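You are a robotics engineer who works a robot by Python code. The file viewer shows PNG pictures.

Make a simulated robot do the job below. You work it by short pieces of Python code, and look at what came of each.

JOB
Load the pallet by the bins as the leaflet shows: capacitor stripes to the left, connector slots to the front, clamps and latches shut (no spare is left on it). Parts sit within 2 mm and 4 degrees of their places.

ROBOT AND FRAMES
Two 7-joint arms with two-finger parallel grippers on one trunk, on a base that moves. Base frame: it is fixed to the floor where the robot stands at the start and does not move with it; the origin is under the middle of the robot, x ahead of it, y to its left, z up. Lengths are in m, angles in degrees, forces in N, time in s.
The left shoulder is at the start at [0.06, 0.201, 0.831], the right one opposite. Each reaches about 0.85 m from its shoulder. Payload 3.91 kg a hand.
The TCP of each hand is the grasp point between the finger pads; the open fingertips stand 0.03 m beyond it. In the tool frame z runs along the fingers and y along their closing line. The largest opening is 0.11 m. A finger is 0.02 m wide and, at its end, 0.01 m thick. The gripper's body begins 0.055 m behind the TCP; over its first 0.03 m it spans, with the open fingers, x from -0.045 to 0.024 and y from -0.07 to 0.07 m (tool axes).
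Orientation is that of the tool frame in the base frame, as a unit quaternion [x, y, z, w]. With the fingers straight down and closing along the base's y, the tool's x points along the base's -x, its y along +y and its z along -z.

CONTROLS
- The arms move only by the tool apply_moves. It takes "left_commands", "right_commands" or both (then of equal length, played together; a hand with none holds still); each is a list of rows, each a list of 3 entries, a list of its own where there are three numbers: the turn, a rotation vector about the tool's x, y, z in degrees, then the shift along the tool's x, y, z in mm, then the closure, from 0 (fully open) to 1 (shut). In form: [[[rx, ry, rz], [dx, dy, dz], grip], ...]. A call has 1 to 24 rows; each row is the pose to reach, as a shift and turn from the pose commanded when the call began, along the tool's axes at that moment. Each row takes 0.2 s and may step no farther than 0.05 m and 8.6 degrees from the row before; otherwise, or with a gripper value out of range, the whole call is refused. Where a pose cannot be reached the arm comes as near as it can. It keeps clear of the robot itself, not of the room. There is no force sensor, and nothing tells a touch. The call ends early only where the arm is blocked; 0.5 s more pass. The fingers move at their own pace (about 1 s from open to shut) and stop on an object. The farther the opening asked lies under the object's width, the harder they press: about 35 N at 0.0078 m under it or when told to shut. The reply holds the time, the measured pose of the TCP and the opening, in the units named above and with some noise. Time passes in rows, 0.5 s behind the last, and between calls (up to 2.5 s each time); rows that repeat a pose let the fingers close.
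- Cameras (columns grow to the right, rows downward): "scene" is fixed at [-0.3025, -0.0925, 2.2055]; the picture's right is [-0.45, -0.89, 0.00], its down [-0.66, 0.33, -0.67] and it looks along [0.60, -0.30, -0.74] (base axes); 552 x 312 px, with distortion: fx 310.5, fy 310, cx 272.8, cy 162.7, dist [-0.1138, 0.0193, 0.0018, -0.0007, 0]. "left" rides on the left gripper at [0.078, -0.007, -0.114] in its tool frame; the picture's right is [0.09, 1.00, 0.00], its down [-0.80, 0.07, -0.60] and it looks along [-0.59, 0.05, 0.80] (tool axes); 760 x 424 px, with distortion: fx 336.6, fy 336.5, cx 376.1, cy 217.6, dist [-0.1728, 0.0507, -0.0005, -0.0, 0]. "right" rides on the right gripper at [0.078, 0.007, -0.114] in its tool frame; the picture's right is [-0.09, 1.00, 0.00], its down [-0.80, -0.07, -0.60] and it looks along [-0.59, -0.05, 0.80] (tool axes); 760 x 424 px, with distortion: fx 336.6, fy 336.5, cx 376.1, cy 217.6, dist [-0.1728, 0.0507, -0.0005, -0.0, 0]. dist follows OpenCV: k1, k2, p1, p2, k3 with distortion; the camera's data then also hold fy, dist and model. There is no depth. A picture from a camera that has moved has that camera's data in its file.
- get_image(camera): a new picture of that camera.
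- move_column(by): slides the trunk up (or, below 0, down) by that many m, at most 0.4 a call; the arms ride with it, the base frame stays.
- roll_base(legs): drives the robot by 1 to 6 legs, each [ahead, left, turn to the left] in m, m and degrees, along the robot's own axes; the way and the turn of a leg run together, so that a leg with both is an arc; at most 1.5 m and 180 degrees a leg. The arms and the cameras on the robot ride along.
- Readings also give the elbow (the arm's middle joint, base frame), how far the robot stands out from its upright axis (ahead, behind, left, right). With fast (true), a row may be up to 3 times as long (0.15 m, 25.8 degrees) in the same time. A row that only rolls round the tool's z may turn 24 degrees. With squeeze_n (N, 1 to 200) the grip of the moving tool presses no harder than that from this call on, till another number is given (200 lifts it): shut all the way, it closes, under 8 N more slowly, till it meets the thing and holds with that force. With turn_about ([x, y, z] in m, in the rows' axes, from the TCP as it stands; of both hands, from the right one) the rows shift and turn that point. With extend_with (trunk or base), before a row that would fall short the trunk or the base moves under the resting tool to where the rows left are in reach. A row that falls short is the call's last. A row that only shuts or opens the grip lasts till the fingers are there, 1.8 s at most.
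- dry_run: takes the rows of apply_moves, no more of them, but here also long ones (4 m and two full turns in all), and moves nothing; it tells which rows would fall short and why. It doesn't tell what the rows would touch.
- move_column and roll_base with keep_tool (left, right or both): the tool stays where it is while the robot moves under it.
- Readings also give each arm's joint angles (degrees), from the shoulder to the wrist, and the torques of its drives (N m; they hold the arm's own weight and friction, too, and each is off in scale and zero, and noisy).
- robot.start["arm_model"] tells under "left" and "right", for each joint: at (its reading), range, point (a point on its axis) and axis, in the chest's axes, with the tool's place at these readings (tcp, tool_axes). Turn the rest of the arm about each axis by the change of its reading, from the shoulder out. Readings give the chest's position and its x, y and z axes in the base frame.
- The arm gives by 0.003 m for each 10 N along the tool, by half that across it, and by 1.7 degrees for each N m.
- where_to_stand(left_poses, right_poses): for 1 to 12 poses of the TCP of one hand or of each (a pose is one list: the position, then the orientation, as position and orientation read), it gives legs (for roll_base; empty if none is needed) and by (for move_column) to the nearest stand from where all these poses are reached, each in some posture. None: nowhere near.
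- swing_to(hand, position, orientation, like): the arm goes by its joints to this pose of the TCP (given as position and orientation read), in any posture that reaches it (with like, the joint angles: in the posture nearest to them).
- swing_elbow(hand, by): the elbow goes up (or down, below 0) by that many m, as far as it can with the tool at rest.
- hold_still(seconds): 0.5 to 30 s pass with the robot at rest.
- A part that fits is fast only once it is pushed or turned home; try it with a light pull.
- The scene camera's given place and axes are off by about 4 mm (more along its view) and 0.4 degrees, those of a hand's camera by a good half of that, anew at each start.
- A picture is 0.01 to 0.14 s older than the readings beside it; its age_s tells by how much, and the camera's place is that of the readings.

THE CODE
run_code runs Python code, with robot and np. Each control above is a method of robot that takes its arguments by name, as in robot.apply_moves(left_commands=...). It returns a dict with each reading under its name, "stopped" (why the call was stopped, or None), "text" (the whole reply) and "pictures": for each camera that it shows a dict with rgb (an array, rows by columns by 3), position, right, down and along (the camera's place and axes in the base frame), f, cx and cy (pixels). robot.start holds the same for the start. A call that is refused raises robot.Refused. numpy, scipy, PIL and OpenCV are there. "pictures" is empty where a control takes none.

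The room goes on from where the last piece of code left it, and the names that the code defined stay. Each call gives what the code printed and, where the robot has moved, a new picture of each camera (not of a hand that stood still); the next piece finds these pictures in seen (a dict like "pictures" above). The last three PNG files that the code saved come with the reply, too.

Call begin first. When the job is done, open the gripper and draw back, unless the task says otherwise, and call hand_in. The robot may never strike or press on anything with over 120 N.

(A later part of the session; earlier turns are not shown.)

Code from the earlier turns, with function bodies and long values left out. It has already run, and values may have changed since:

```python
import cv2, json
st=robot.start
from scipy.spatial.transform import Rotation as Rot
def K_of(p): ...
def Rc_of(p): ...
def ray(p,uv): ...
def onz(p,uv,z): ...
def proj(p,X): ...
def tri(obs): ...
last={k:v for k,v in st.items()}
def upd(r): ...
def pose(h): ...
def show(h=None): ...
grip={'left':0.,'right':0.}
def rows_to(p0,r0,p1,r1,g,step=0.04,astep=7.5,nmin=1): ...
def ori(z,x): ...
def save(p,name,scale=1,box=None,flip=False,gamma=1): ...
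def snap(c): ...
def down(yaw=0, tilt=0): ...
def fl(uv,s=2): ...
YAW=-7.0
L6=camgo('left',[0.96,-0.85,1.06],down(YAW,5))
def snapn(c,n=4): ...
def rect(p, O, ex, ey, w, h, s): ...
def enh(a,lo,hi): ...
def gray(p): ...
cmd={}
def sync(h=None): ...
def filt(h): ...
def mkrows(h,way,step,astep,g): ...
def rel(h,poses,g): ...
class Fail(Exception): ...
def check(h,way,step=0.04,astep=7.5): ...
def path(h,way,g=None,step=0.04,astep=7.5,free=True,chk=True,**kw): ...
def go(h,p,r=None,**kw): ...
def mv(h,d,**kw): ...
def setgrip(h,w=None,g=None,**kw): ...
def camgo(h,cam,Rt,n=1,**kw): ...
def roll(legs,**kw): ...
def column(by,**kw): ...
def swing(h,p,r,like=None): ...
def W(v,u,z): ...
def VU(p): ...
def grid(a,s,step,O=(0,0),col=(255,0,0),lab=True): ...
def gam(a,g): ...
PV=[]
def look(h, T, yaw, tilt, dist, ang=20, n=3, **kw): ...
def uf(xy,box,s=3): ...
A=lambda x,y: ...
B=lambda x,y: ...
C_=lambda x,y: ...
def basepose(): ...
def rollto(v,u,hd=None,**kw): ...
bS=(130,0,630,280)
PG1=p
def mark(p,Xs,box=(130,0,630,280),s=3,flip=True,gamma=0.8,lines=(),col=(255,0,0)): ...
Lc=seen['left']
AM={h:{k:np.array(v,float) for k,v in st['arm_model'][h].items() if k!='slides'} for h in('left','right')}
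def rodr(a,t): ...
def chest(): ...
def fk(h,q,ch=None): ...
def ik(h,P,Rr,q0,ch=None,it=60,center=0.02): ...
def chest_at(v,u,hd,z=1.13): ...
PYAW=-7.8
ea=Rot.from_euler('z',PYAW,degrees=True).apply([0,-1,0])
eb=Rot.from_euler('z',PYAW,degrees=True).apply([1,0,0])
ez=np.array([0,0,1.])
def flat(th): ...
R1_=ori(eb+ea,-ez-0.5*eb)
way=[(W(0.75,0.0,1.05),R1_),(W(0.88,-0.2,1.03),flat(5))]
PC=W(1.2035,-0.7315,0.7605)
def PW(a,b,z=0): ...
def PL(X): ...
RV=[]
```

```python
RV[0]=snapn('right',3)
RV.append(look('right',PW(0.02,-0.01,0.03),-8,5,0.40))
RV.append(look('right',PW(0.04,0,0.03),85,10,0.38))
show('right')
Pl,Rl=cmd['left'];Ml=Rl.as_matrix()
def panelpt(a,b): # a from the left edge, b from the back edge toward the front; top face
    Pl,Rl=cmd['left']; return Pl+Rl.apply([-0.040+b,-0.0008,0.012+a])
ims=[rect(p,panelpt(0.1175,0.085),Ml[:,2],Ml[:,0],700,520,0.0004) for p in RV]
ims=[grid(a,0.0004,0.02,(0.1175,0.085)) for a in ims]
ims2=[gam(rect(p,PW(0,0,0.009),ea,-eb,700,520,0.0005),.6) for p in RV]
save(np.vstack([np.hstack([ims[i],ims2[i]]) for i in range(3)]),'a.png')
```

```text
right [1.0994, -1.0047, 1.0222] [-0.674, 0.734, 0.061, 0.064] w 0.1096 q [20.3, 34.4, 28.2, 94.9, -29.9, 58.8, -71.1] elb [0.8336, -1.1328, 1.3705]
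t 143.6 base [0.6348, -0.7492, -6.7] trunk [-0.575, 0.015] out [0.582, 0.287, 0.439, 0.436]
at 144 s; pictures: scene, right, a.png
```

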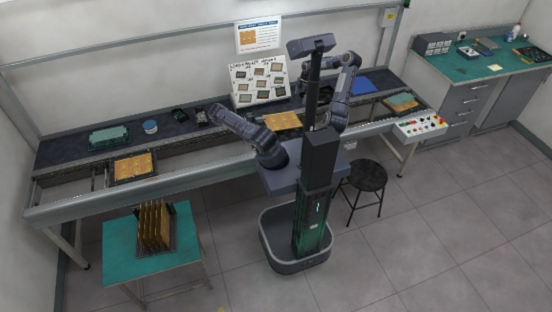

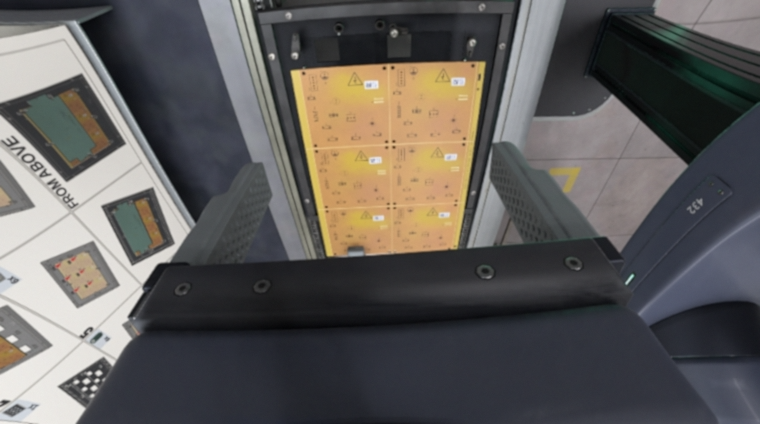

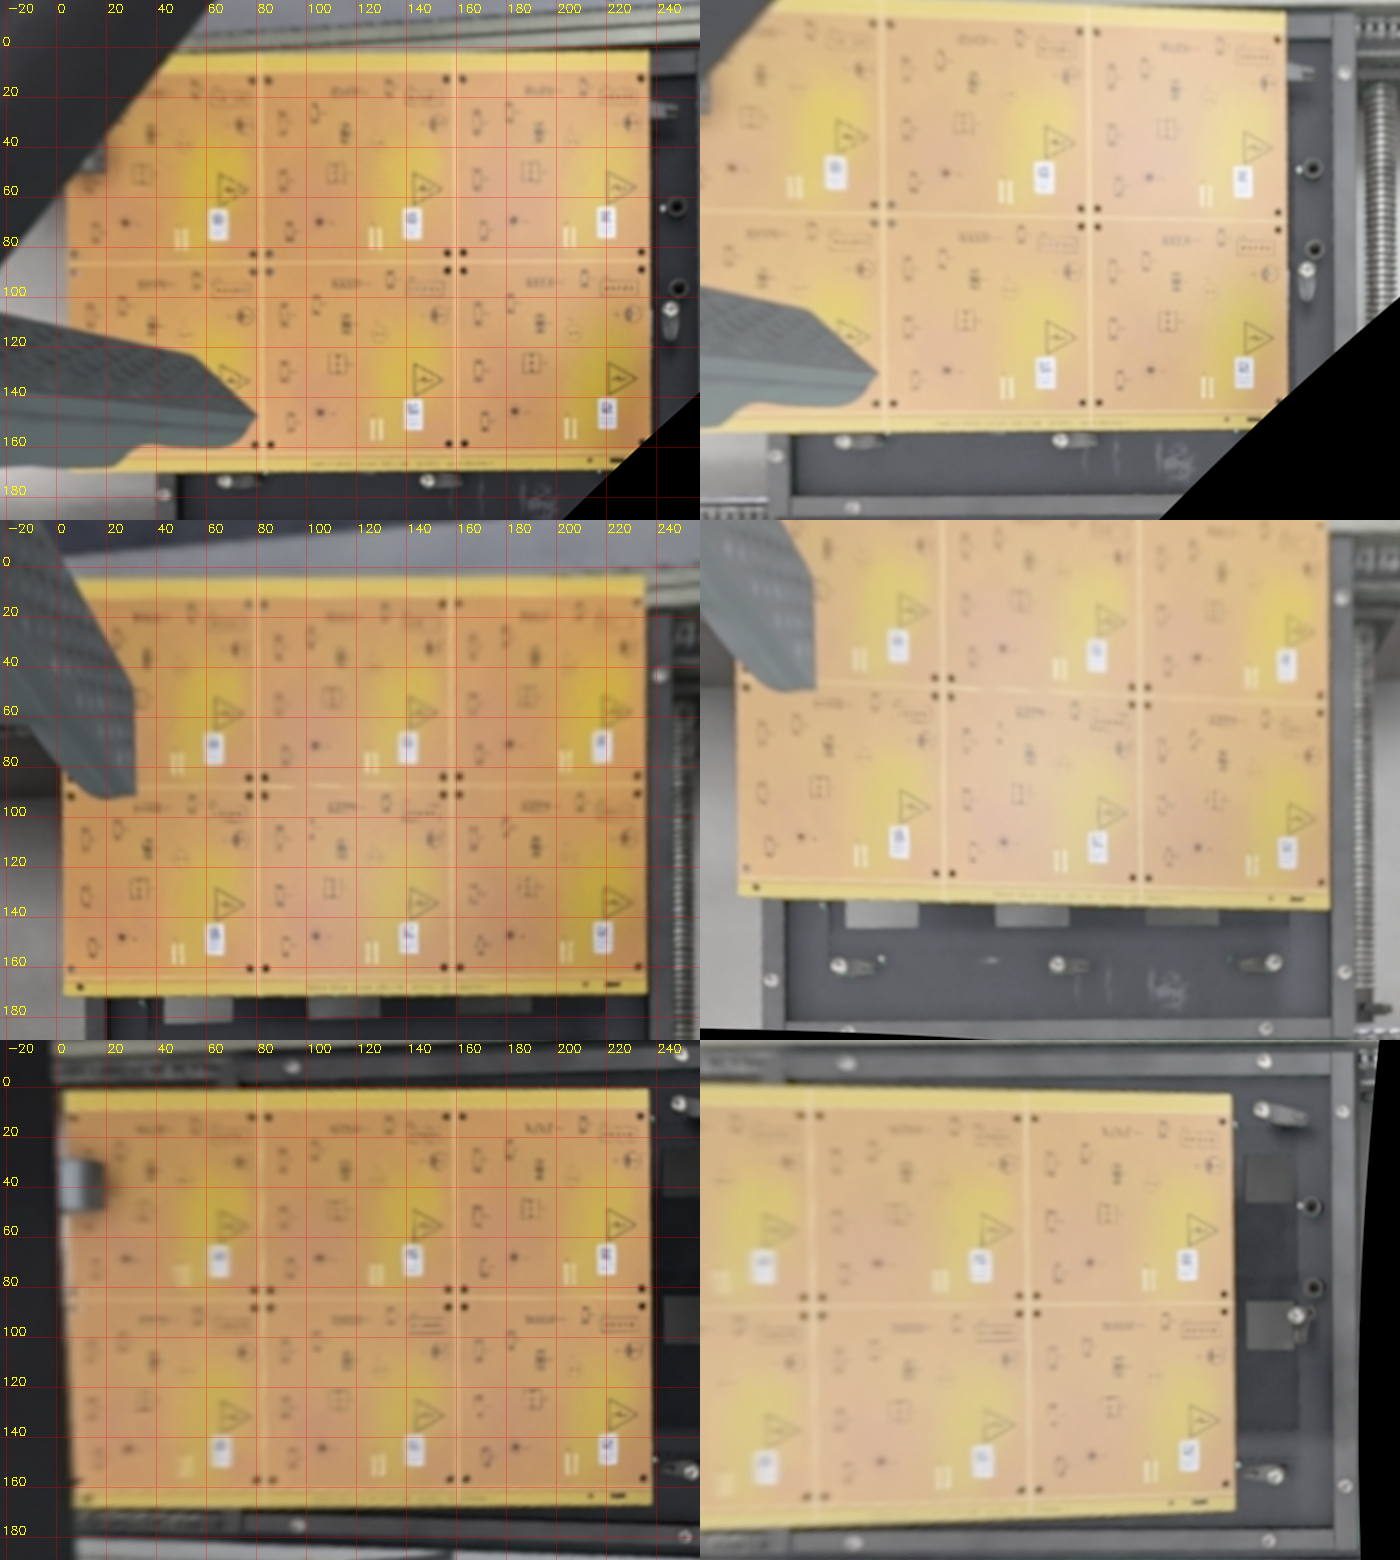

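```python
from scipy.optimize import least_squares
from scipy import ndimage as ndi
def occl_mask(h,w=0.11):
    m=np.zeros((424,760),np.uint8)
    if h=='left':
        polys=[[(0,424),(30,424),(110,322),(98,295),(128,238),(152,236),(200,168),(222,160),(240,140),(265,141),(268,190),(232,250),(518,268),(482,200),(494,160),(520,162),(530,190),(556,198),(604,270),(645,340),(700,424)]]
    else:
        polys=[[(70,424),(125,318),(150,260),(168,258),(205,192),(225,186),(244,158),(268,158),(276,200),(250,258),(518,238),(486,185),(488,138),(516,137),(535,165),(556,168),(600,234),(630,260),(640,305),(730,424)]]
    cv2.fillPoly(m,[np.array(p,np.int32) for p in polys],255); return m>0
OM={h:occl_mask(h) for h in('left','right')}
def vis(p,h,X,mg=6):
    c=(np.array(X)-p['position'])@Rc_of(p)
    if c[2]<0.02 or (c[0]**2+c[1]**2)/c[2]**2>2.0: return False
    u,v=proj(p,X)[0]
    if not(mg<u<760-mg and mg<v<424-mg): return False
    return not OM[h][int(v)-mg//2:int(v)+mg//2+1,int(u)-mg//2:int(u)+mg//2+1].any()
def blob(p,X,r,sign,search,e1=None,e2=None,ch=None):
    e1=ea if e1 is None else e1;e2=-eb if e2 is None else e2
    s=r/8;n=int((search+2.2*r)/s)*2+1
    a=rect(p,X,e1,e2,n,n,s).astype(np.float32); a=a.mean(2) if ch is None else a[...,ch]
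    if sign>0: a=np.minimum(a,np.median(a)+50)
    k=np.hypot(*np.mgrid[-14:15,-14:15]);t=(1/(1+np.exp((k-8)/1.2))).astype(np.float32)*sign
    c=cv2.matchTemplate(a,t,cv2.TM_CCOEFF_NORMED);iy,ix=np.unravel_index(c.argmax(),c.shape)
    if iy in(0,c.shape[0]-1) or ix in(0,c.shape[1]-1): return None,0
    fx=ix+.5*(c[iy,ix-1]-c[iy,ix+1])/(c[iy,ix-1]-2*c[iy,ix]+c[iy,ix+1]);fy=iy+.5*(c[iy-1,ix]-c[iy+1,ix])/(c[iy-1,ix]-2*c[iy,ix]+c[iy+1,ix])
    Y=np.array(X)+(fx+14-(n-1)/2)*s*e1+(fy+14-(n-1)/2)*s*e2
    return proj(p,Y)[0],c.max()
PF={'sLF':(-.1435,-.098,.010),'sLB':(-.1435,.098,.010),'sRF':(.1435,-.098,.010),'sRB':(.1435,.098,.010),'sFL':(-.104,-.1255,.010),'sFR':(.104,-.1255,.010),'sBL':(-.104,.1255,.010),'sBR':(.104,.1255,.010),
'cFL':(-.108,-.0918,.0095),'cFM':(.002,-.0918,.0095),'cFR':(.111,-.0915,.0095),'cB':(-.004,.093,.0095),'lL':(-.125,-.0076,.0245),'lR':(.1265,-.010,.0245),'lB':(.112,.095,.0245)}
PX={k:PW(*v) for k,v in PF.items()}
def collect(views,pts,search,r=0.0032,sign=1,thr=0.6,**kw):
    O=[]
    for i,(p,h) in enumerate(views):
        for k,X in pts.items():
            if vis(p,h,X):
                uv,c=blob(p,X,r,sign,search,**kw)
                if c>thr: O.append((i,k,uv,c))
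    return O
views=[(p,'left') for p in PV]+[(L6,'left')]+[(p,'right') for p in RV]
O1=collect(views,PX,0.007)
for i,(p,h) in enumerate(views): print(i,[(k,np.round(PL(onz(p,uv,PX[k][2]))[:2]*1000-np.array(PF[k][:2])*1000,1).tolist()) for j,k,uv,c in O1 if j==i])
```

```text
0 [('sLB', [-0.4, -6.1]), ('sRF', [2.1, 0.5]), ('sFR', [2.2, 0.3]), ('cFM', [-0.9, -0.5]), ('cFR', [-0.4, -0.7]), ('cB', [-1.1, -1.9]), ('lL', [-0.5, -0.3]), ('lB', [-2.3, -5.9])]
1 [('sLF', [1.4, -1.6]), ('sLB', [1.7, -6.2]), ('sRF', [3.9, 0.2]), ('sFL', [0.3, 0.1]), ('cFL', [0.2, -0.6]), ('cFM', [0.5, -0.8]), ('cFR', [1.1, -1.1]), ('cB', [0.8, -1.8]), ('lL', [1.4, -0.5]), ('lR', [0.9, -0.3])]
2 [('sRF', [3.2, 1.4]), ('sFL', [-0.2, 0.5]), ('cFL', [-0.9, 0.3]), ('cFM', [-0.5, 0.2]), ('cFR', [0.2, 0.0]), ('lL', [0.2, 0.2]), ('lR', [0.4, 1.1])]
3 [('sLF', [1.6, -1.4]), ('sFL', [0.1, -0.2]), ('cFL', [-0.1, -0.3]), ('cFM', [1.1, -0.1]), ('cFR', [1.8, -0.4]), ('lL', [1.2, 0.1]), ('lR', [1.7, 0.5])]
4 [('sLB', [-1.0, -6.2]), ('sRB', [3.3, -6.4]), ('lL', [-1.4, -0.8]), ('lB', [-1.8, -5.8])]
5 [('sLB', [-1.5, -6.9]), ('cB', [-2.1, -2.1]), ('lL', [-1.4, -1.6]), ('lR', [-1.1, -0.5]), ('lB', [-2.5, -5.6])]
6 [('sRB', [3.0, -5.6]), ('sFL', [0.4, -0.1]), ('cFM', [-0.1, -0.4]), ('cB', [-0.2, -1.5]), ('lL', [0.6, -0.8]), ('lB', [-0.9, -5.3])]
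7 [('sLF', [0.6, -1.4]), ('sRF', [2.0, 0.6]), ('cFL', [-1.2, -0.4]), ('cFM', [-1.1, -0.2]), ('cFR', [-0.3, -0.7]), ('cB', [-0.5, -1.5]), ('lL', [-0.0, -0.5]), ('lR', [-0.5, -0.2])]
8 [('sLF', [1.4, -0.5]), ('sLB', [0.7, -5.5]), ('sRF', [2.9, 2.2]), ('sBL', [-0.9, -8.2]), ('sBR', [2.5, -7.7]), ('cFL', [-0.6, 0.6]), ('cFM', [-0.4, 0.9]), ('cFR', [0.1, 0.8]), ('cB', [-0.5, -0.6]), ('lL', [0.6, 0.2]), ('lR', [-0.3, 1.2])]
9 [('sLF', [7.5, -0.2]), ('sRB', [3.6, -5.0]), ('sFL', [6.2, 2.1]), ('cFL', [5.4, 0.0]), ('cFM', [3.7, 0.8]), ('lR', [1.7, 1.8])]
10 [('sLF', [5.1, -2.7]), ('sRF', [3.5, 1.5]), ('sRB', [1.9, -8.0]), ('sFR', [3.7, 1.1]), ('cFL', [3.0, -1.5]), ('cFM', [1.8, -0.7]), ('cFR', [0.8, -0.2])]
11 [('sRF', [4.5, 5.3]), ('sFL', [7.2, 4.6]), ('sFR', [6.0, 5.5]), ('sBL', [3.8, -8.0]), ('sBR', [3.9, -6.9]), ('cFR', [1.8, 3.5]), ('lR', [1.4, 3.2]), ('lB', [-0.4, -3.6])]
at 144 s; pictures: none, as the robot has not moved
```

```python
HA=[-.114,-.0423,-.0357,.0357,.0423,.114];HB=[.072,.0027,-.004,-.073]
HX={f'h{i}{j}':panelpt(.1203+a,.0845-b) for i,a in enumerate(HA) for j,b in enumerate(HB)}
O2=[(i+9,k,uv,c) for i,k,uv,c in collect(views[9:],HX,0.0026,r=0.0017,sign=-1,ch=0)]
O1=collect(views,{**PX,**{k:PX[k]+d*eb for k,d in dict(sLB=-.006,sRB=-.006,sBL=-.008,sBR=-.008,lB=-.005).items()}},0.008)
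def fproj(p,X,pos,R):
    c=(X-pos)@R;x=c[:,0]/c[:,2];y=c[:,1]/c[:,2]
    k1,k2,p1,p2,k3=p['dist'];r2=x*x+y*y;f=1+k1*r2+k2*r2*r2
    return np.c_[(x*f+2*p1*x*y+p2*(r2+2*x*x))*p['f']+p['cx'],(y*f+p1*(r2+2*y*y)+2*p2*x*y)*p['fy']+p['cy']]
def corr(p,he,dv=np.zeros(6)):
    R=Rc_of(p);pos=p['position']+R@he[:3]+dv[:3];R=Rot.from_rotvec(dv[3:]).as_matrix()@R@Rot.from_rotvec(he[3:]).as_matrix();return pos,R
def withpose(p,pos,R):
    q=dict(p);q['position']=pos;q['right'],q['down'],q['along']=R.T;return q
def BA(views,O,X0,he0=None,sv=(0.0008,0.0012),sh=(0.0025,0.004),spx=0.35,extra=None):
    names=sorted({o[1] for o in O if sum(1 for q in O if q[1]==o[1])>=2});O=[o for o in O if o[1] in names];ix={k:i for i,k in enumerate(names)}
    nv=len(views);by=[([ix[o[1]] for o in O if o[0]==i],np.array([o[2] for o in O if o[0]==i])) for i in range(nv)]
    he0=he0 or {'left':np.zeros(6),'right':np.zeros(6)}
    def un(x): return {'left':he0['left']+x[:6]*1e-3,'right':he0['right']+x[6:12]*1e-3},x[12:12+6*nv].reshape(-1,6)*1e-3,x[12+6*nv:].reshape(-1,3)*1e-3+np.array([X0[k] for k in names])
    def res(x):
        he,dv,X=un(x);r=[]
        for i,(p,h) in enumerate(views):
            if by[i][0]:
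                e=((fproj(p,X[by[i][0]],*corr(p,he[h],dv[i]))-by[i][1])/spx).ravel();r.append(np.sign(e)*np.sqrt(2*4*(np.sqrt(1+e*e/4)-1)))
        r.append((dv/np.repeat(sv,3)).ravel());r.append(x[:12]*1e-3/np.tile(np.repeat(sh,3),2))
        if extra: r.append(extra(he,dict(zip(names,X))))
        return np.concatenate(r)
    s=least_squares(res,np.zeros(12+6*nv+3*len(names)),diff_step=None);he,dv,X=un(s.x)
    n=2*len(O);print('rms px',np.sqrt(np.mean(s.fun[:n]**2))*spx,'n',len(O))
    sd=np.sqrt(np.diag(np.linalg.pinv(s.jac.T@s.jac)));print('he L',np.round(he['left']*1e3,2),'sd',np.round(sd[:6],2));print('he R',np.round(he['right']*1e3,2),'sd',np.round(sd[6:12],2))
    return he,dv,dict(zip(names,X)),[withpose(p,*corr(p,he[h],dv[i])) for i,(p,h) in enumerate(views)]
he,dv,XB,VB=BA(views,O1+O2,{**PX,**HX})
print(np.round(dv*1e3,1))
for k in XB:
    if k in PF: print(k,np.round(PL(XB[k])*1e3,1))
Pl,Rl=cmd['left']
for k in XB:
    if k in HX: print(k,np.round(PL(XB[k])*1e3,1),np.round(Rl.inv().apply(XB[k]-Pl)*1e3,1))
```

```text
rms px 0.1091202664264851 n 154
he L [-0.96 -0.23  2.15 -1.6   2.57 -2.1 ] sd [0.75 1.04 1.15 1.88 1.86 2.1 ]
he R [-0.3   1.48 -1.5  -3.15  3.    5.96] sd [0.88 1.19 1.37 2.   2.01 2.01]
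[[ 0.3 -0.1 -0.2 -0.4 -0.5  0.1]
 [ 0.3  0.8 -0.2  0.4 -0.3  1.3]
 [ 0.1  0.6  0.1  0.3 -0.1  0.4]
 [ 0.1  0.6  0.1 -0.4  0.1  0.1]
 [-0.2 -1.2 -0.2 -0.6  0.   0.6]
 [ 0.5 -0.5 -0.1  0.4  0.  -1.5]
 [ 0.1 -0.3 -0.  -0.1 -0.  -0.6]
 [ 0.1 -0.3  0.  -0.3  0.2  0.8]
 [-1.   0.2  0.3  0.5  0.4 -0.9]
 [-0.1  0.3 -0.   0.4  0.1 -0.1]
 [-0.3 -0.1 -0.   0.   0.  -0.1]
 [ 0.2  0.2  0.3  0.2  0.1 -0.1]]
cB [-4.4 91.4 10.2]
cFL [-107.7  -91.1    9.4]
cFM [  2.  -90.7  10.1]
cFR [110.6 -90.3  10. ]
lB [109.8  90.1  24.7]
lL [-123.7   -7.5   24.5]
lR [125.8  -8.6  24.6]
sBL [-105.   117.5    9.2]
sBR [105.9 117.8   9.7]
sFL [-103.7 -124.3    8.9]
sFR [ 106.8 -123.1    9.6]
sLB [-142.3   91.8   10.3]
sLF [-141.4  -98.4    9.8]
sRB [144.7  91.9  11.5]
sRF [145.7 -95.3  10.3]
h10 [-42.5  72.7  94.5] [-27.6  -2.1  87.7]
h11 [-42.4   3.2  94.1] [41.9 -1.7 87.8]
h12 [-42.3  -4.1  94.2] [49.2 -1.8 87.9]
h13 [-42.1 -73.7  93.8] [118.8  -1.5  88. ]
h20 [-35.9  72.8  93.8] [-27.7  -2.   94.3]
h21 [-35.9   3.3  93.5] [41.9 -1.7 94.3]
h22 [-36.   -3.9  93.3] [49.  -1.5 94.2]
h23 [-35.7 -73.6  93.2] [118.7  -1.5  94.5]
h30 [35.2 72.9 87.2] [-27.8  -1.7 165.8]
h31 [35.5  3.4 86.9] [ 41.8  -1.4 166. ]
h32 [35.5 -3.8 86.9] [ 48.9  -1.4 166. ]
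h33 [ 35.7 -73.4  86.7] [118.5  -1.3 166.2]
h40 [42.  72.9 86.8] [-27.8  -1.8 172.6]
h41 [42.   3.4 86.4] [ 41.7  -1.5 172.6]
h42 [42.  -3.8 86.2] [ 48.9  -1.3 172.5]
h43 [ 42.2 -73.3  85.9] [118.5  -1.1 172.7]
h50 [113.   73.   80.2] [-27.8  -1.5 243.9]
h51 [113.1   3.6  79.5] [ 41.6  -0.9 244. ]
h52 [113.1  -3.5  79.4] [ 48.8  -0.8 244. ]
h53 [113.3 -73.1  79.2] [118.3  -0.7 244.1]
at 144 s; pictures: none, as the robot has not moved
```

```python
def mosaic(vs,hs,O,e1,e2,w,h_,s,mode='median'):
    st_=[]
    for p,h in zip(vs,hs):
        q=dict(p);f=p.get('rgbf',p['rgb'].astype(np.float32)).copy();a=rect(q,O,e1,e2,w,h_,s).astype(np.float32)
        q['rgbf']=np.repeat((~OM[h])[...,None].astype(np.float32)*255,3,2);m=rect(q,O,e1,e2,w,h_,s)[...,0]>250
        a[~m]=np.nan;st_.append(a)
    import warnings
    with warnings.catch_warnings():
        warnings.simplefilter('ignore');return np.nan_to_num(np.nanmean(st_,0) if mode=='mean' else np.nanmedian(st_,0)).astype(np.uint8)
m=mosaic(VB[:9],['left']*9,PW(0,0,0.0015),ea,-eb,1500,1150,0.0002,'mean')
save(grid(enh(m,30,130),0.0002,0.01),'a.png')
Ml=cmd['left'][1].as_matrix()
m=mosaic(VB[9:],['right']*3,Pl+Rl.apply([0.045,-0.0015,0.130]),Ml[:,2],Ml[:,0],1300,950,0.0002,'mean')
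save(grid(m,0.0002,0.01,(0.130,0.045)),'b.png')
```

```text
at 144 s; pictures: a.png, b.png
```

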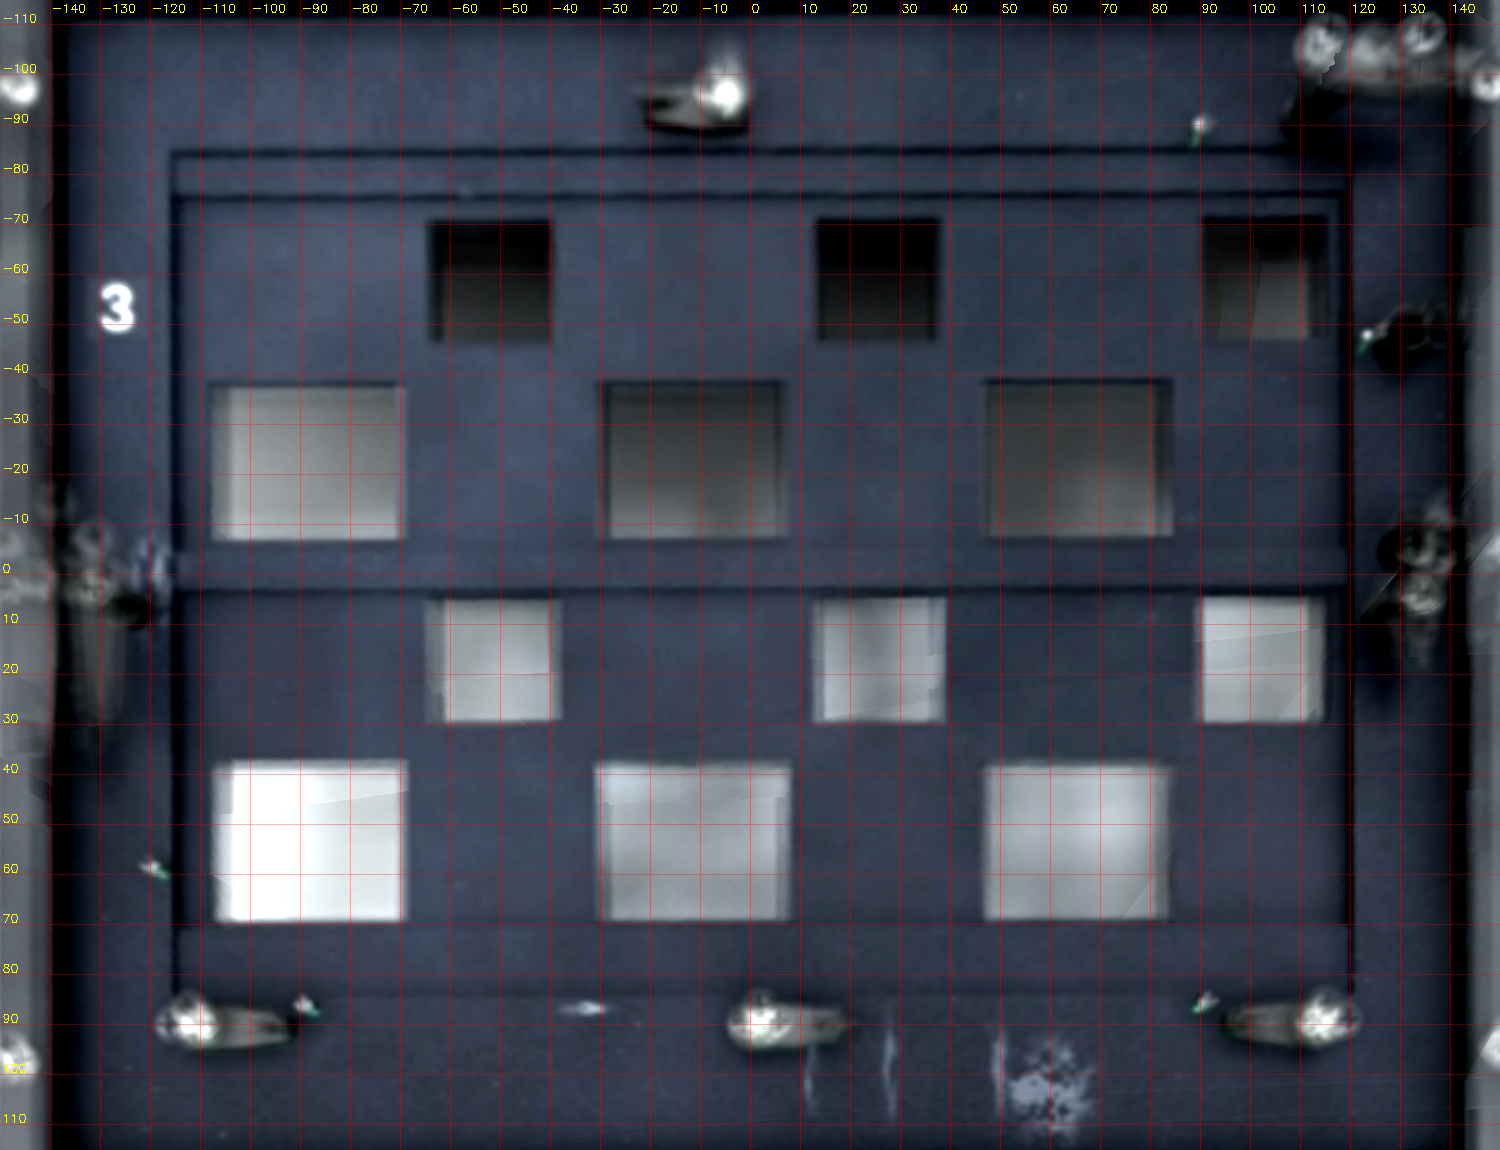

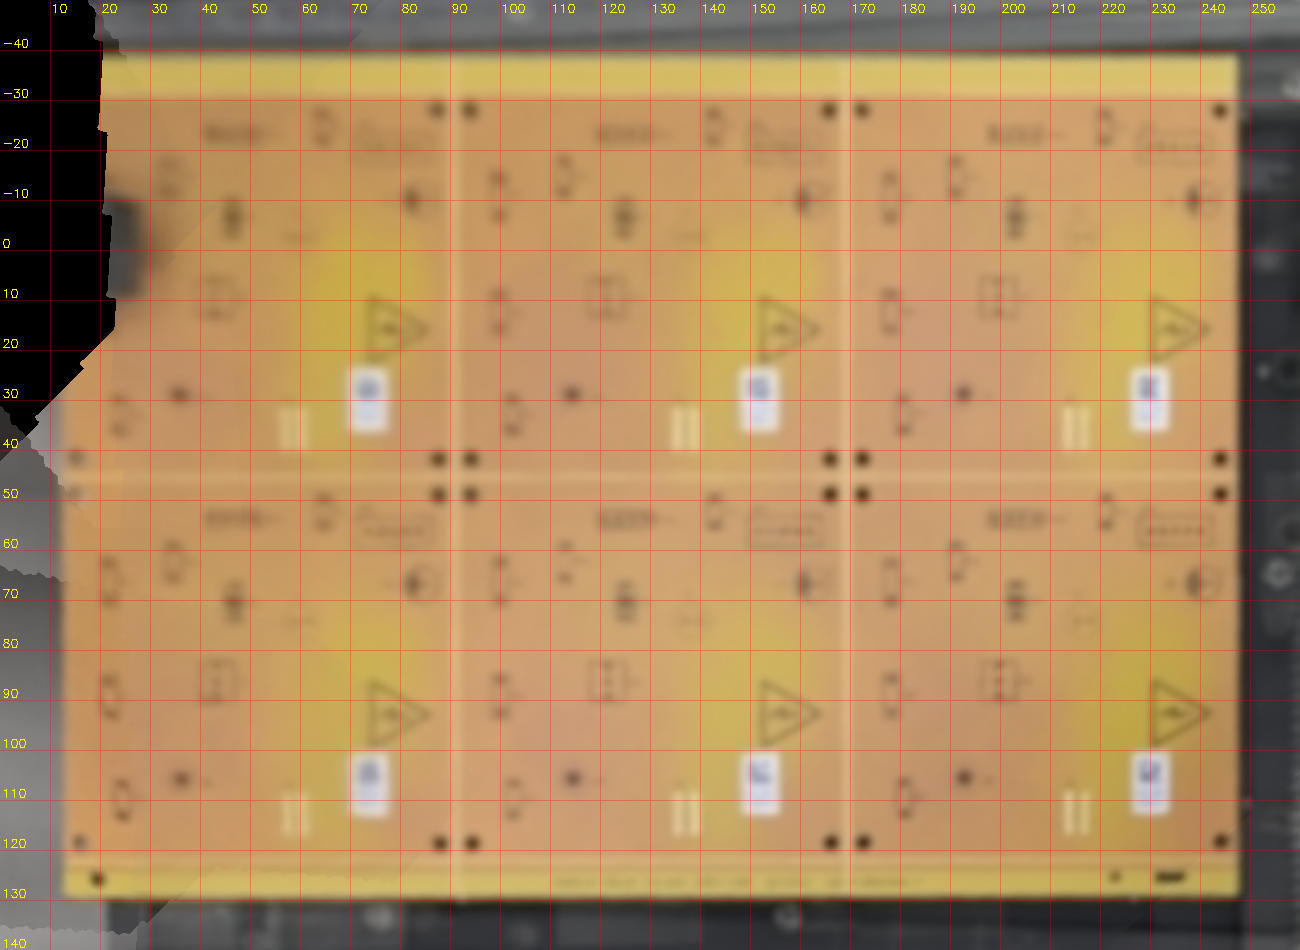

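```python
HE={'left':he['left'].copy(),'right':he['right'].copy()}
def cal(p,h): return withpose(p,*corr(p,HE[h]))
PAL={k:XB[k] for k in PF}
Ft=np.array([0.0451,0.0006,0.2476])
def toolpose(h,pt_tool,X,Rr,**kw): return go(h,np.array(X)-Rr.apply(pt_tool),Rr,**kw)
Rz=Rot.from_euler('z',0.1,degrees=True)
toolpose('left',Ft,PW(0.1190,0.0005,0.035),Rz*flat(8),step=0.015)
toolpose('left',Ft,PW(0.1190,0.0005,0.005),Rz*flat(8),step=0.006)
def pnp(p,h,O,X,prior=(0.0012,0.002),spx=0.25):
    Xs=np.array([X[o[1]] for o in O]);uv=np.array([o[2] for o in O])
    f=lambda x:np.r_[((fproj(p,Xs,*corr(p,HE[h],x*1e-3))-uv)/spx).ravel(),x*1e-3/np.repeat(prior,3)]
    s=least_squares(f,np.zeros(6),loss='soft_l1',f_scale=2);return withpose(p,*corr(p,HE[h],s.x*1e-3)),s.x,np.sqrt(np.mean(s.fun[:-6]**2))*spx
def reg(p,h,X=None,search=0.004,verbose=True):
    X=PAL if X is None else X
    O=collect([(cal(p,h),h)],X,search,thr=0.7)
    q,x,e=pnp(p,h,O,X)
    if verbose: print('reg',len(O),np.round(x,1),round(e,2))
    return q
# panel model: holes in the panel's own frame (centre, top face)
HM={k:None for k in HX}
for k in HX:
    i,j=int(k[1]),int(k[2]); HM[k]=np.array([[-.114,-.0422,-.0357,.036,.0426,.114][i],[.0728,.0033,-.0038,-.0734][j],0])
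def fitpanel(vs,P0,R0,search=0.0026):
    X={k:P0+R0.apply(v) for k,v in HM.items()};M=R0.as_matrix()
    O=collect(vs,X,search,r=0.0017,sign=-1,ch=0,e1=M[:,0],e2=-M[:,1])
    def f(x):
        Rr=R0*Rot.from_rotvec(x[3:]*1e-3);return np.concatenate([(proj(vs[i][0],P0+x[:3]*1e-3+Rr.apply(HM[k]))[0]-uv)/.25 for i,k,uv,c in O]+[x/np.repeat([5,40],3)])
    s=least_squares(f,np.zeros(6),loss='soft_l1');print('panel n',len(O),'rms',np.sqrt(np.mean(s.fun[:-6]**2))*.25)
    return P0+s.x[:3]*1e-3,R0*Rot.from_rotvec(s.x[3:]*1e-3)
def panel_in_hand():
    Pl,Rl=cmd['left'];return Pl+Rl.apply([.0451,-.0014,.130]),Rl*Rot.from_matrix(np.array([[0,0,1],[-1,0,0],[0,-1,0]]).T)
def corners(P,Rr): return np.round(PL([P+Rr.apply([a,b,-.0016]) for a,b in[(-.1176,-.0842),(.1176,-.0842),(.1176,.0842),(-.1176,.0842)]])*1e3,1)
v1=reg(look('right',PW(0.05,0,0.01),85,0,0.30),'right')
v2=reg(look('right',PW(0.04,0,0.01),20,0,0.33),'right')
Pp,Rp=fitpanel([(v1,'right'),(v2,'right')],*panel_in_hand());print(corners(Pp,Rp))
save(mark(v1,[],gamma=0.6),'a.png')
```

```text
reg 4 [-0.4  0.6  0.7  0.3 -0.5  0.5] 0.11
reg 5 [-1.4 -1.2  0.4 -1.1  0.  -1. ] 0.2
panel n 42 rms 0.14234272113004265
[[-115.8  -83.8   38.7]
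 [ 117.   -83.5    4.9]
 [ 116.8   84.9    5.2]
 [-116.    84.6   39.1]]
at 149 s; pictures: scene, right, left, a.png
```

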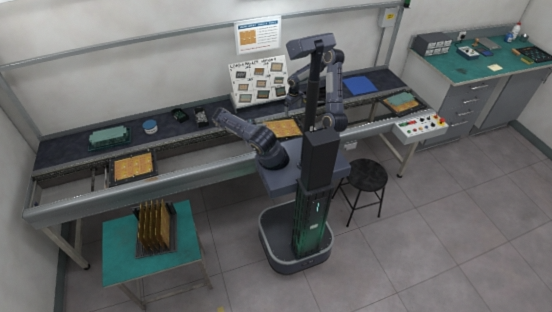

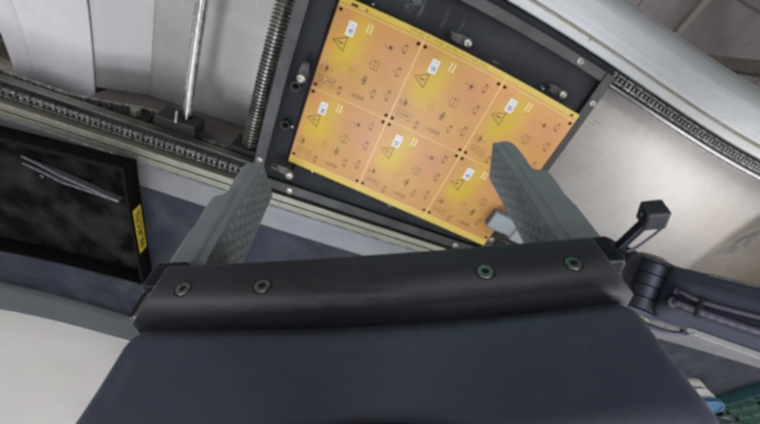

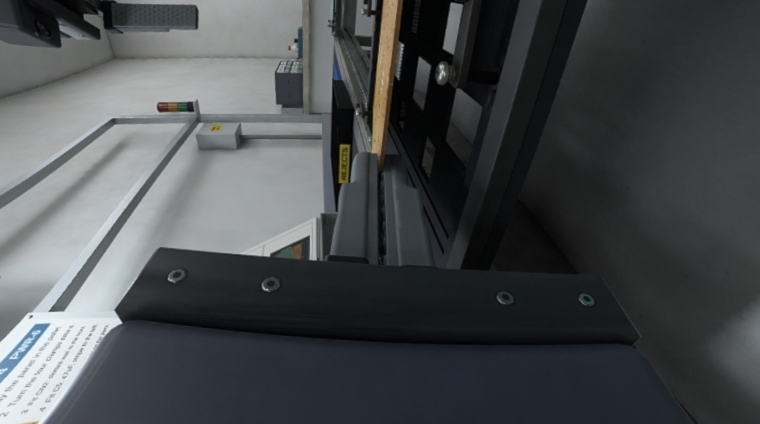

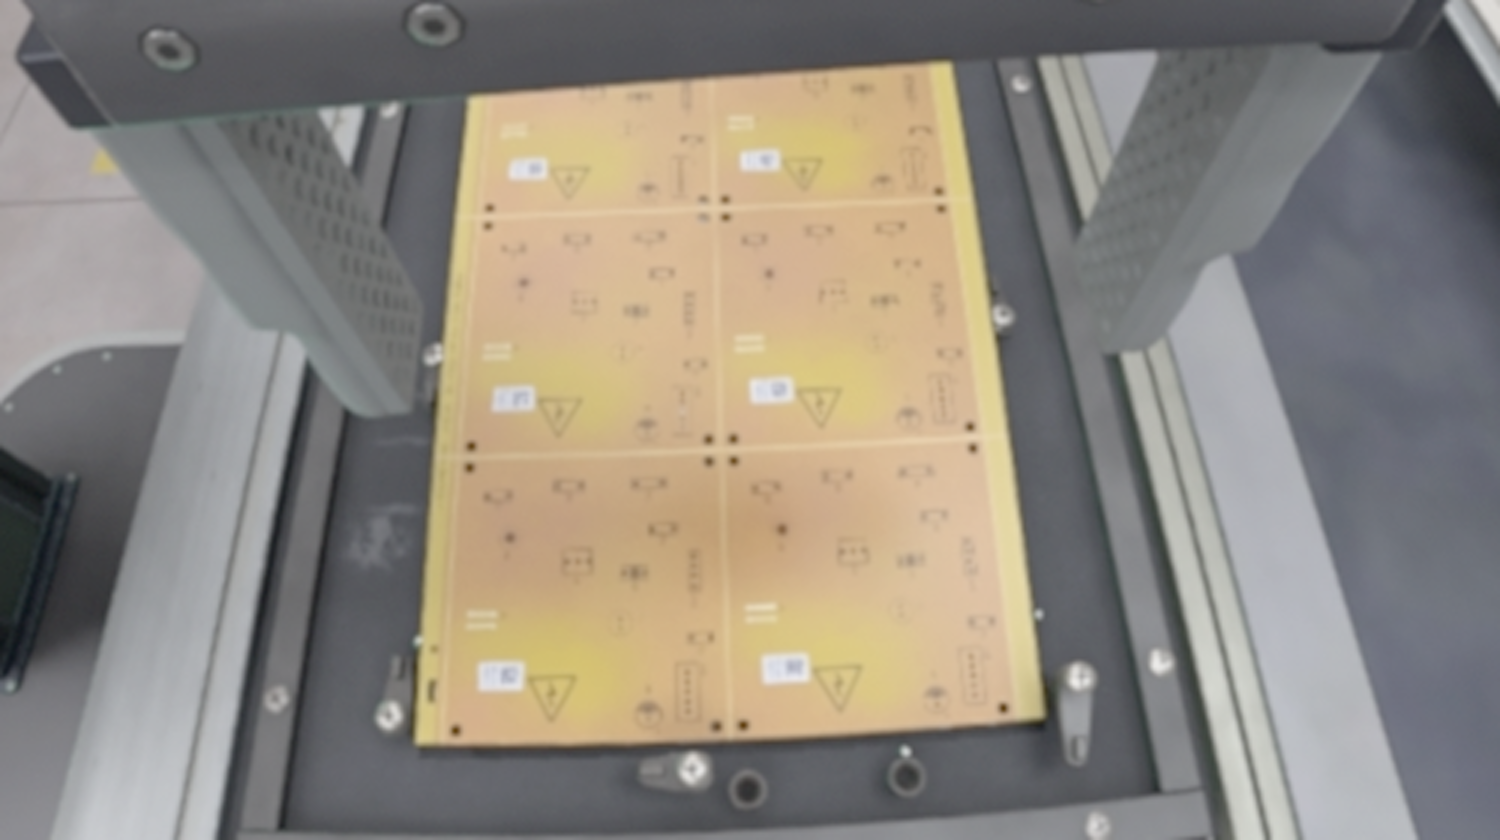

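```python
mv('left',0.002*ea-0.002*ez,free=False); mv('left',-0.0037*ez,free=False)
v2=reg(snapn('right',3),'right')
v1=reg(look('right',PW(0.05,0,0.01),85,0,0.30),'right')
Pp,Rp=fitpanel([(v1,'right'),(v2,'right')],*panel_in_hand());print(corners(Pp,Rp))
show('left')
# plan of the spatula move
Pl,Rl=cmd['left'];E0=Pl+Rl.apply([0,0.0005,0.0123]);print(PL(E0))
def spat(th,w,d=0.0123,E=None): 
    Rr=Rz*flat(th);return (E0 if E is None else E)-Rr.apply([0,w/2,d]),Rr
print(check('left',[spat(25,0.03),spat(45,0.05),spat(60,0.06)]))
```

```text
reg 5 [-0.6 -0.   0.3 -0.4 -0.1  2. ] 0.15
reg 4 [ 0.5 -0.9  0.6 -0.4  0.1 -0.7] 0.24
panel n 41 rms 0.20814902355248185
[[-113.5  -83.2   33. ]
 [ 119.2  -82.9   -1.1]
 [ 119.1   85.5   -0.5]
 [-113.6   85.2   33.6]]
left [1.1677, -0.7538, 0.794] [0.05, 0.754, -0.654, -0.044] w 0.001 q [26.1, 90.4, 13.7, 60.4, -135.9, -68.6, 124.9] elb [1.0348, -0.4516, 1.0752]
t 153.5 base [0.6348, -0.7492, -6.7] trunk [-0.575, 0.015] out [0.583, 0.287, 0.417, 0.374]
[-0.1125  0.0451  0.0322]
every row is in reach
at 154 s; pictures: scene, right, left
```

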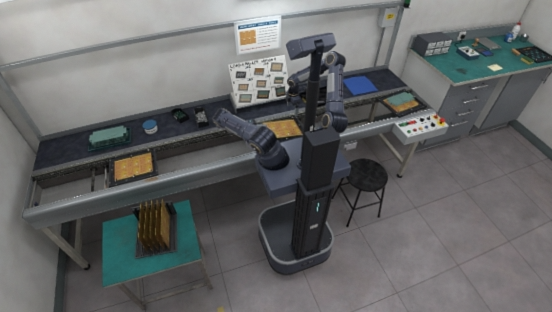

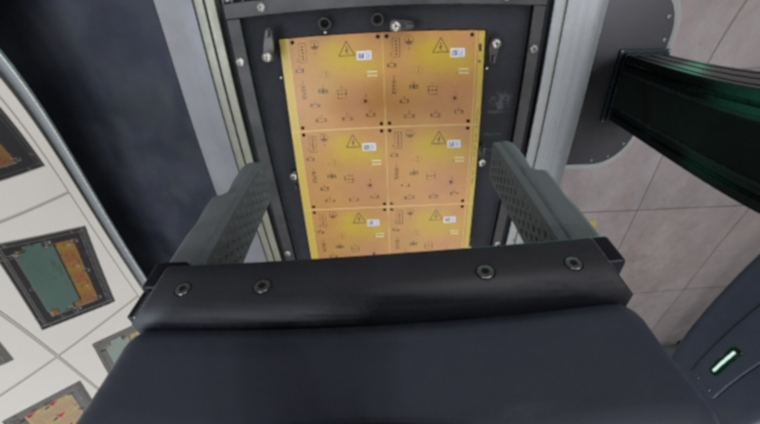

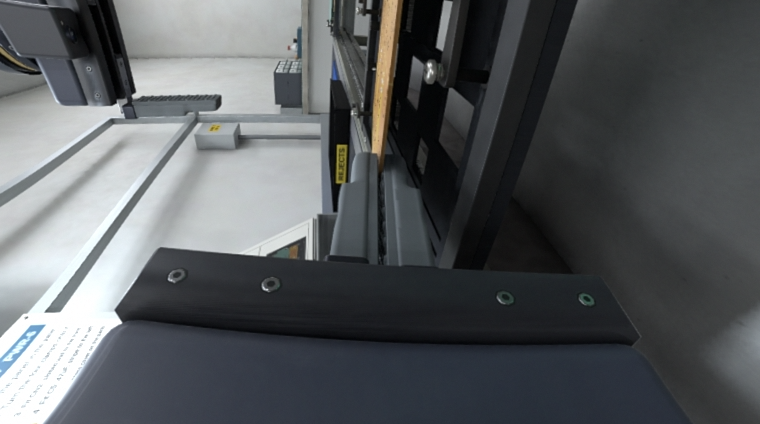

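```python
def rawrows(h,poses,gs,**kw):
    rows=rel(h,poses,0)
    for r_,g in zip(rows,gs): r_[2]=float(g)
    res=upd(robot.apply_moves(**{h+'_commands':rows},**kw)); grip[h]=float(gs[-1])
    if res.get('stopped') or 'out of reach' in res['text']: print(res['text']);sync(h);raise Fail('stopped')
    cmd[h]=poses[-1]; return res
print(setgrip('left',w=0.010))
E1=E0-0.0045*ez
poses=[];gs=[]
for i in range(1,7):
    th=8+5*i;w=0.010+0.004*i
    poses+=[spat(th-2.5,w-0.002,E=E1),spat(th,w,E=E1)];gs+=[1-w/0.11]*2
rawrows('left',poses,gs)
v1=reg(snapn('right',3),'right')
Pp,Rp=fitpanel([(v1,'right')],Pp,Rp,search=0.003);print(corners(Pp,Rp))
```

```text
0.01
reg 8 [ 1.3  0.2  0.5  0.6 -0.3 -0.6] 0.32
panel n 20 rms 0.09927963847003224
[[-113.   -84.    28.4]
 [ 120.4  -83.5   -0.5]
 [ 120.    84.9   -0.3]
 [-113.4   84.4   28.6]]
at 157 s; pictures: scene, left
```

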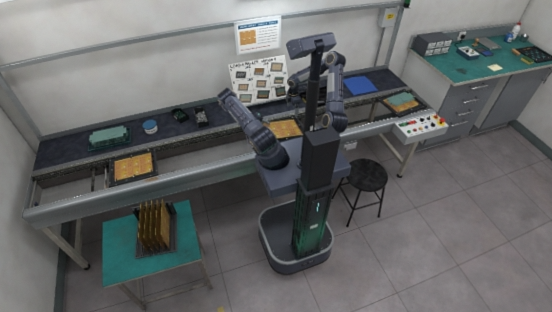

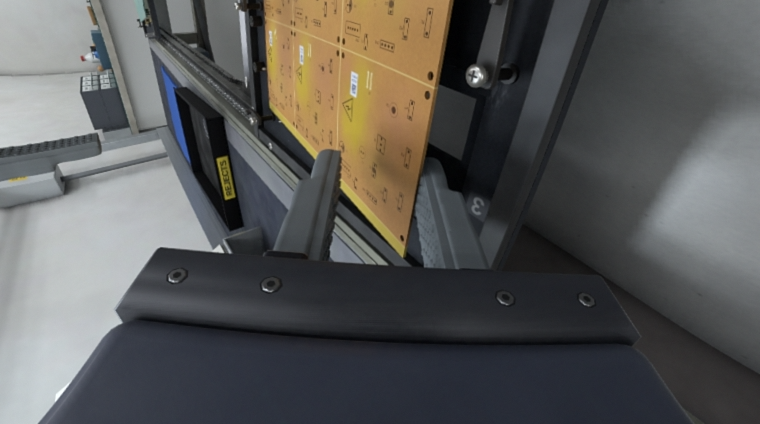

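```python
poses=[];gs=[]
for i in range(7,11):
    th=8+5*i;w=0.010+0.004*i
    poses+=[spat(th-2.5,w-0.002,E=E1),spat(th,w,E=E1)];gs+=[1-w/0.11]*2
rawrows('left',poses,gs)
mv('left',-0.0045*ez,step=0.002,free=False)
mv('left',-0.007*ea,step=0.0015,free=False)
v1=reg(snapn('right',3),'right')
Pp,Rp=fitpanel([(v1,'right')],Pp-0.007*ez,Rp*Rot.from_rotvec([0,-0.06,0]),search=0.003);print(corners(Pp,Rp))
```

```text
reg 6 [ 1.1  0.2  0.7  1.1 -1.2  0. ] 0.17
panel n 20 rms 0.1521666087090021
[[-114.1  -84.4   14.6]
 [ 120.6  -83.8   -0.2]
 [ 120.2   84.6   -0. ]
 [-114.5   84.    14.7]]
at 161 s; pictures: scene, left
```

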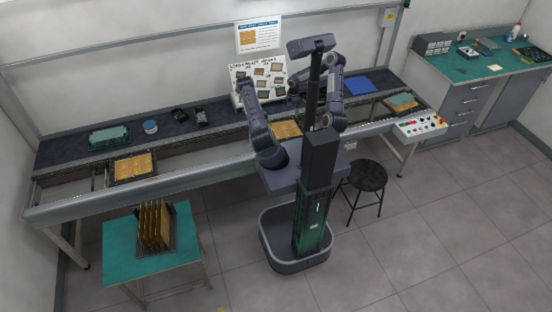

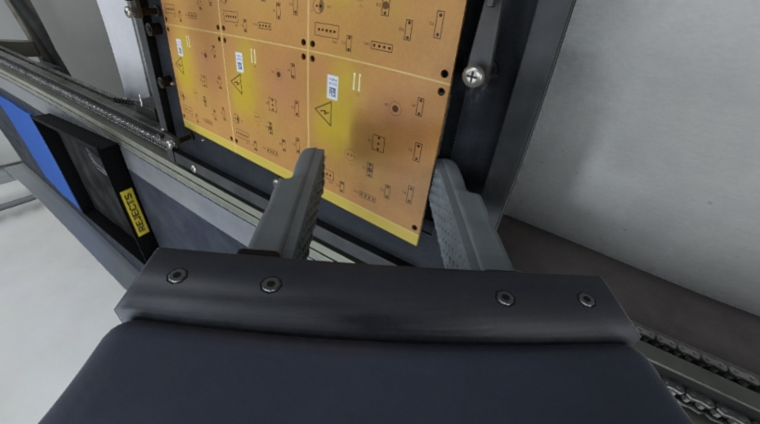

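```python
mv('left',-0.0075*ea,step=0.001,free=False)
v1=reg(snapn('right',3),'right')
Pp,Rp=fitpanel([(v1,'right')],PW(0.002,0.0003,0.0016),Rot.from_matrix(np.array([ea,eb,ez]).T),search=0.003);print(corners(Pp,Rp))
```

```text
reg 6 [ 1.   0.1  0.8  1.2 -1.4  0.2] 0.19
panel n 20 rms 0.100113143518136
[[-114.5  -84.6   -0.3]
 [ 120.7  -83.9    0. ]
 [ 120.2   84.5    0.1]
 [-115.    83.8   -0.2]]
at 163 s; pictures: scene, left
```

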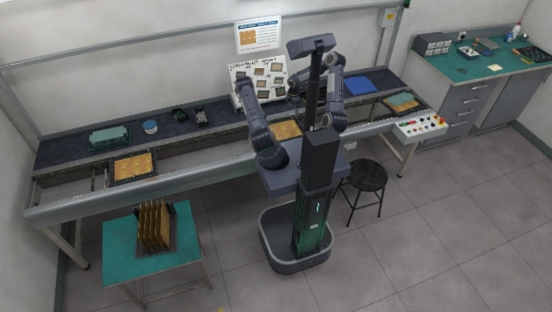

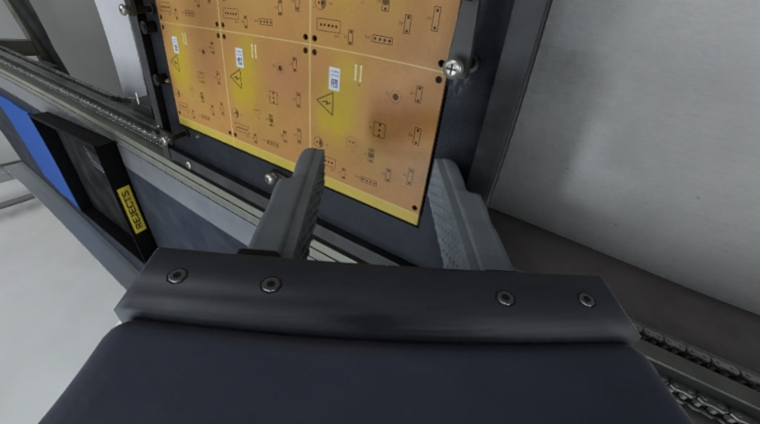

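```python
mv('left',0.08*ez)
go('right',W(1.08,-1.08,1.1),down(YAW+20,0))
go('left',PW(-0.1,-0.03,0.2),down(YAW-60,10),g=0)
go('left',PW(-0.05,-0.05,0.2),down(YAW,0))
show()
def down2(yaw,tilt,side): return down(yaw,tilt)*Rot.from_rotvec([side,0,0],degrees=True)
def look2(h,T,Rt,dist,ang=20,n=3,**kw):
    d=Rt.apply([-np.sin(np.radians(ang)),0,np.cos(np.radians(ang))])
    return camgo(h,np.array(T)-dist*d,Rt,n=n,**kw)
CL=[]
for (a,b,yaw,tilt,side,dist) in [(0,0,0,-15,0,.30),(-.05,0,0,-10,20,.26),(.05,0,0,-10,-20,.26),(0,0,0,25,0,.3),(0,0,40,0,0,.27),(0,0,80,-10,0,.30),(0,0,-40,0,10,.27),(0,0,-85,0,0,.3),(0,0,-85,25,0,.3),(-.05,.0,-20,-15,0,.215),(.05,.0,10,-15,0,.215),(-.04,.055,0,-15,0,.205),(.07,.055,0,-15,0,.205)]:
    try:
        Rt=down2(PYAW+yaw,tilt,side)
        CL.append(look2('left',PW(a,b,0),Rt,dist))
    except Fail as e: print(a,b,yaw,tilt,side,e)
print(len(CL));show('left')
```

```text
left [1.0627, -0.8171, 0.961] [0.063, 0.998, 0.002, 0.0] w 0.1098 q [-72.3, 75.5, -67.3, 97.3, -124.5, -61.1, 170.0] elb [0.7899, -0.8288, 1.3165]
right [0.9393, -1.204, 1.0985] [-0.113, 0.994, -0.001, 0.001] w 0.1096 q [29.2, 4.6, 3.7, 104.3, -20.6, 63.6, -37.3] elb [0.6855, -1.0865, 1.4452]
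t 172.5 base [0.6348, -0.7492, -6.7] trunk [-0.575, 0.015] out [0.476, 0.287, 0.291, 0.485]
0 0 0 -15 0 left hand would fall short: row 3 (row 3: joint 7 at its end (1 is at the shoulder); short by 0.009 m and 1.0 degrees; another posture of the arm reaches the last pose; with extend_with the robot looks for a place from which the rows are in reach)
0.05 0 0 -10 -20 left hand would fall short: row 4, 5, 6 (row 4: joint 7 at its end (1 is at the shoulder); short by 0.029 m and 6.0 degrees; another posture of the arm reaches the last pose; with extend_with the robot looks for a place from which the rows are in reach)
0 0 40 0 0 left hand would fall short: row 2, 3, 4, 5, 6, 7 (row 2: the arm would meet the other arm; short by 0.008 m and 5.0 degrees; another posture of the arm reaches the last pose; with extend_with the robot looks for a place from which the rows are in reach)
0 0 80 -10 0 left hand would fall short: row 2, 3, 4, 5, 6, 7, 8, 9, 10, 11, 12 (row 2: joint 7 at its end (1 is at the shoulder); short by 0.005 m and 5.0 degrees; another posture of the arm reaches the last pose; with extend_with the robot looks for a place from which the rows are in reach)
0.05 0.0 10 -15 0 left hand would fall short: row 3, 4 (row 3: joint 7 at its end (1 is at the shoulder); short by 0.021 m and 8.0 degrees; another posture of the arm reaches the last pose; with extend_with the robot looks for a place from which the rows are in reach)
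-0.04 0.055 0 -15 0 left hand would fall short: row 3 (row 3: joint 7 at its end (1 is at the shoulder); short by 0.014 m and 5.0 degrees; another posture of the arm reaches the last pose; with extend_with the robot looks for a place from which the rows are in reach)
0.07 0.055 0 -15 0 left hand would fall short: row 2, 3, 4 (row 2: joint 7 at its end (1 is at the shoulder); short by 0.008 m and 1.0 degrees; the last pose is in reach with the trunk moved by -0.05 m; with extend_with the robot looks for a place from which the rows are in reach)
6
left [1.1399, -0.8298, 0.8453] [0.236, 0.962, 0.034, -0.129] w 0.1098 q [-48.5, 93.9, -61.2, 61.6, -129.5, -75.0, 160.6] elb [0.914, -0.8277, 1.1987]
t 182.8 base [0.6348, -0.7492, -6.7] trunk [-0.575, 0.015] out [0.605, 0.287, 0.297, 0.485]
at 183 s; pictures: scene, right, left
```

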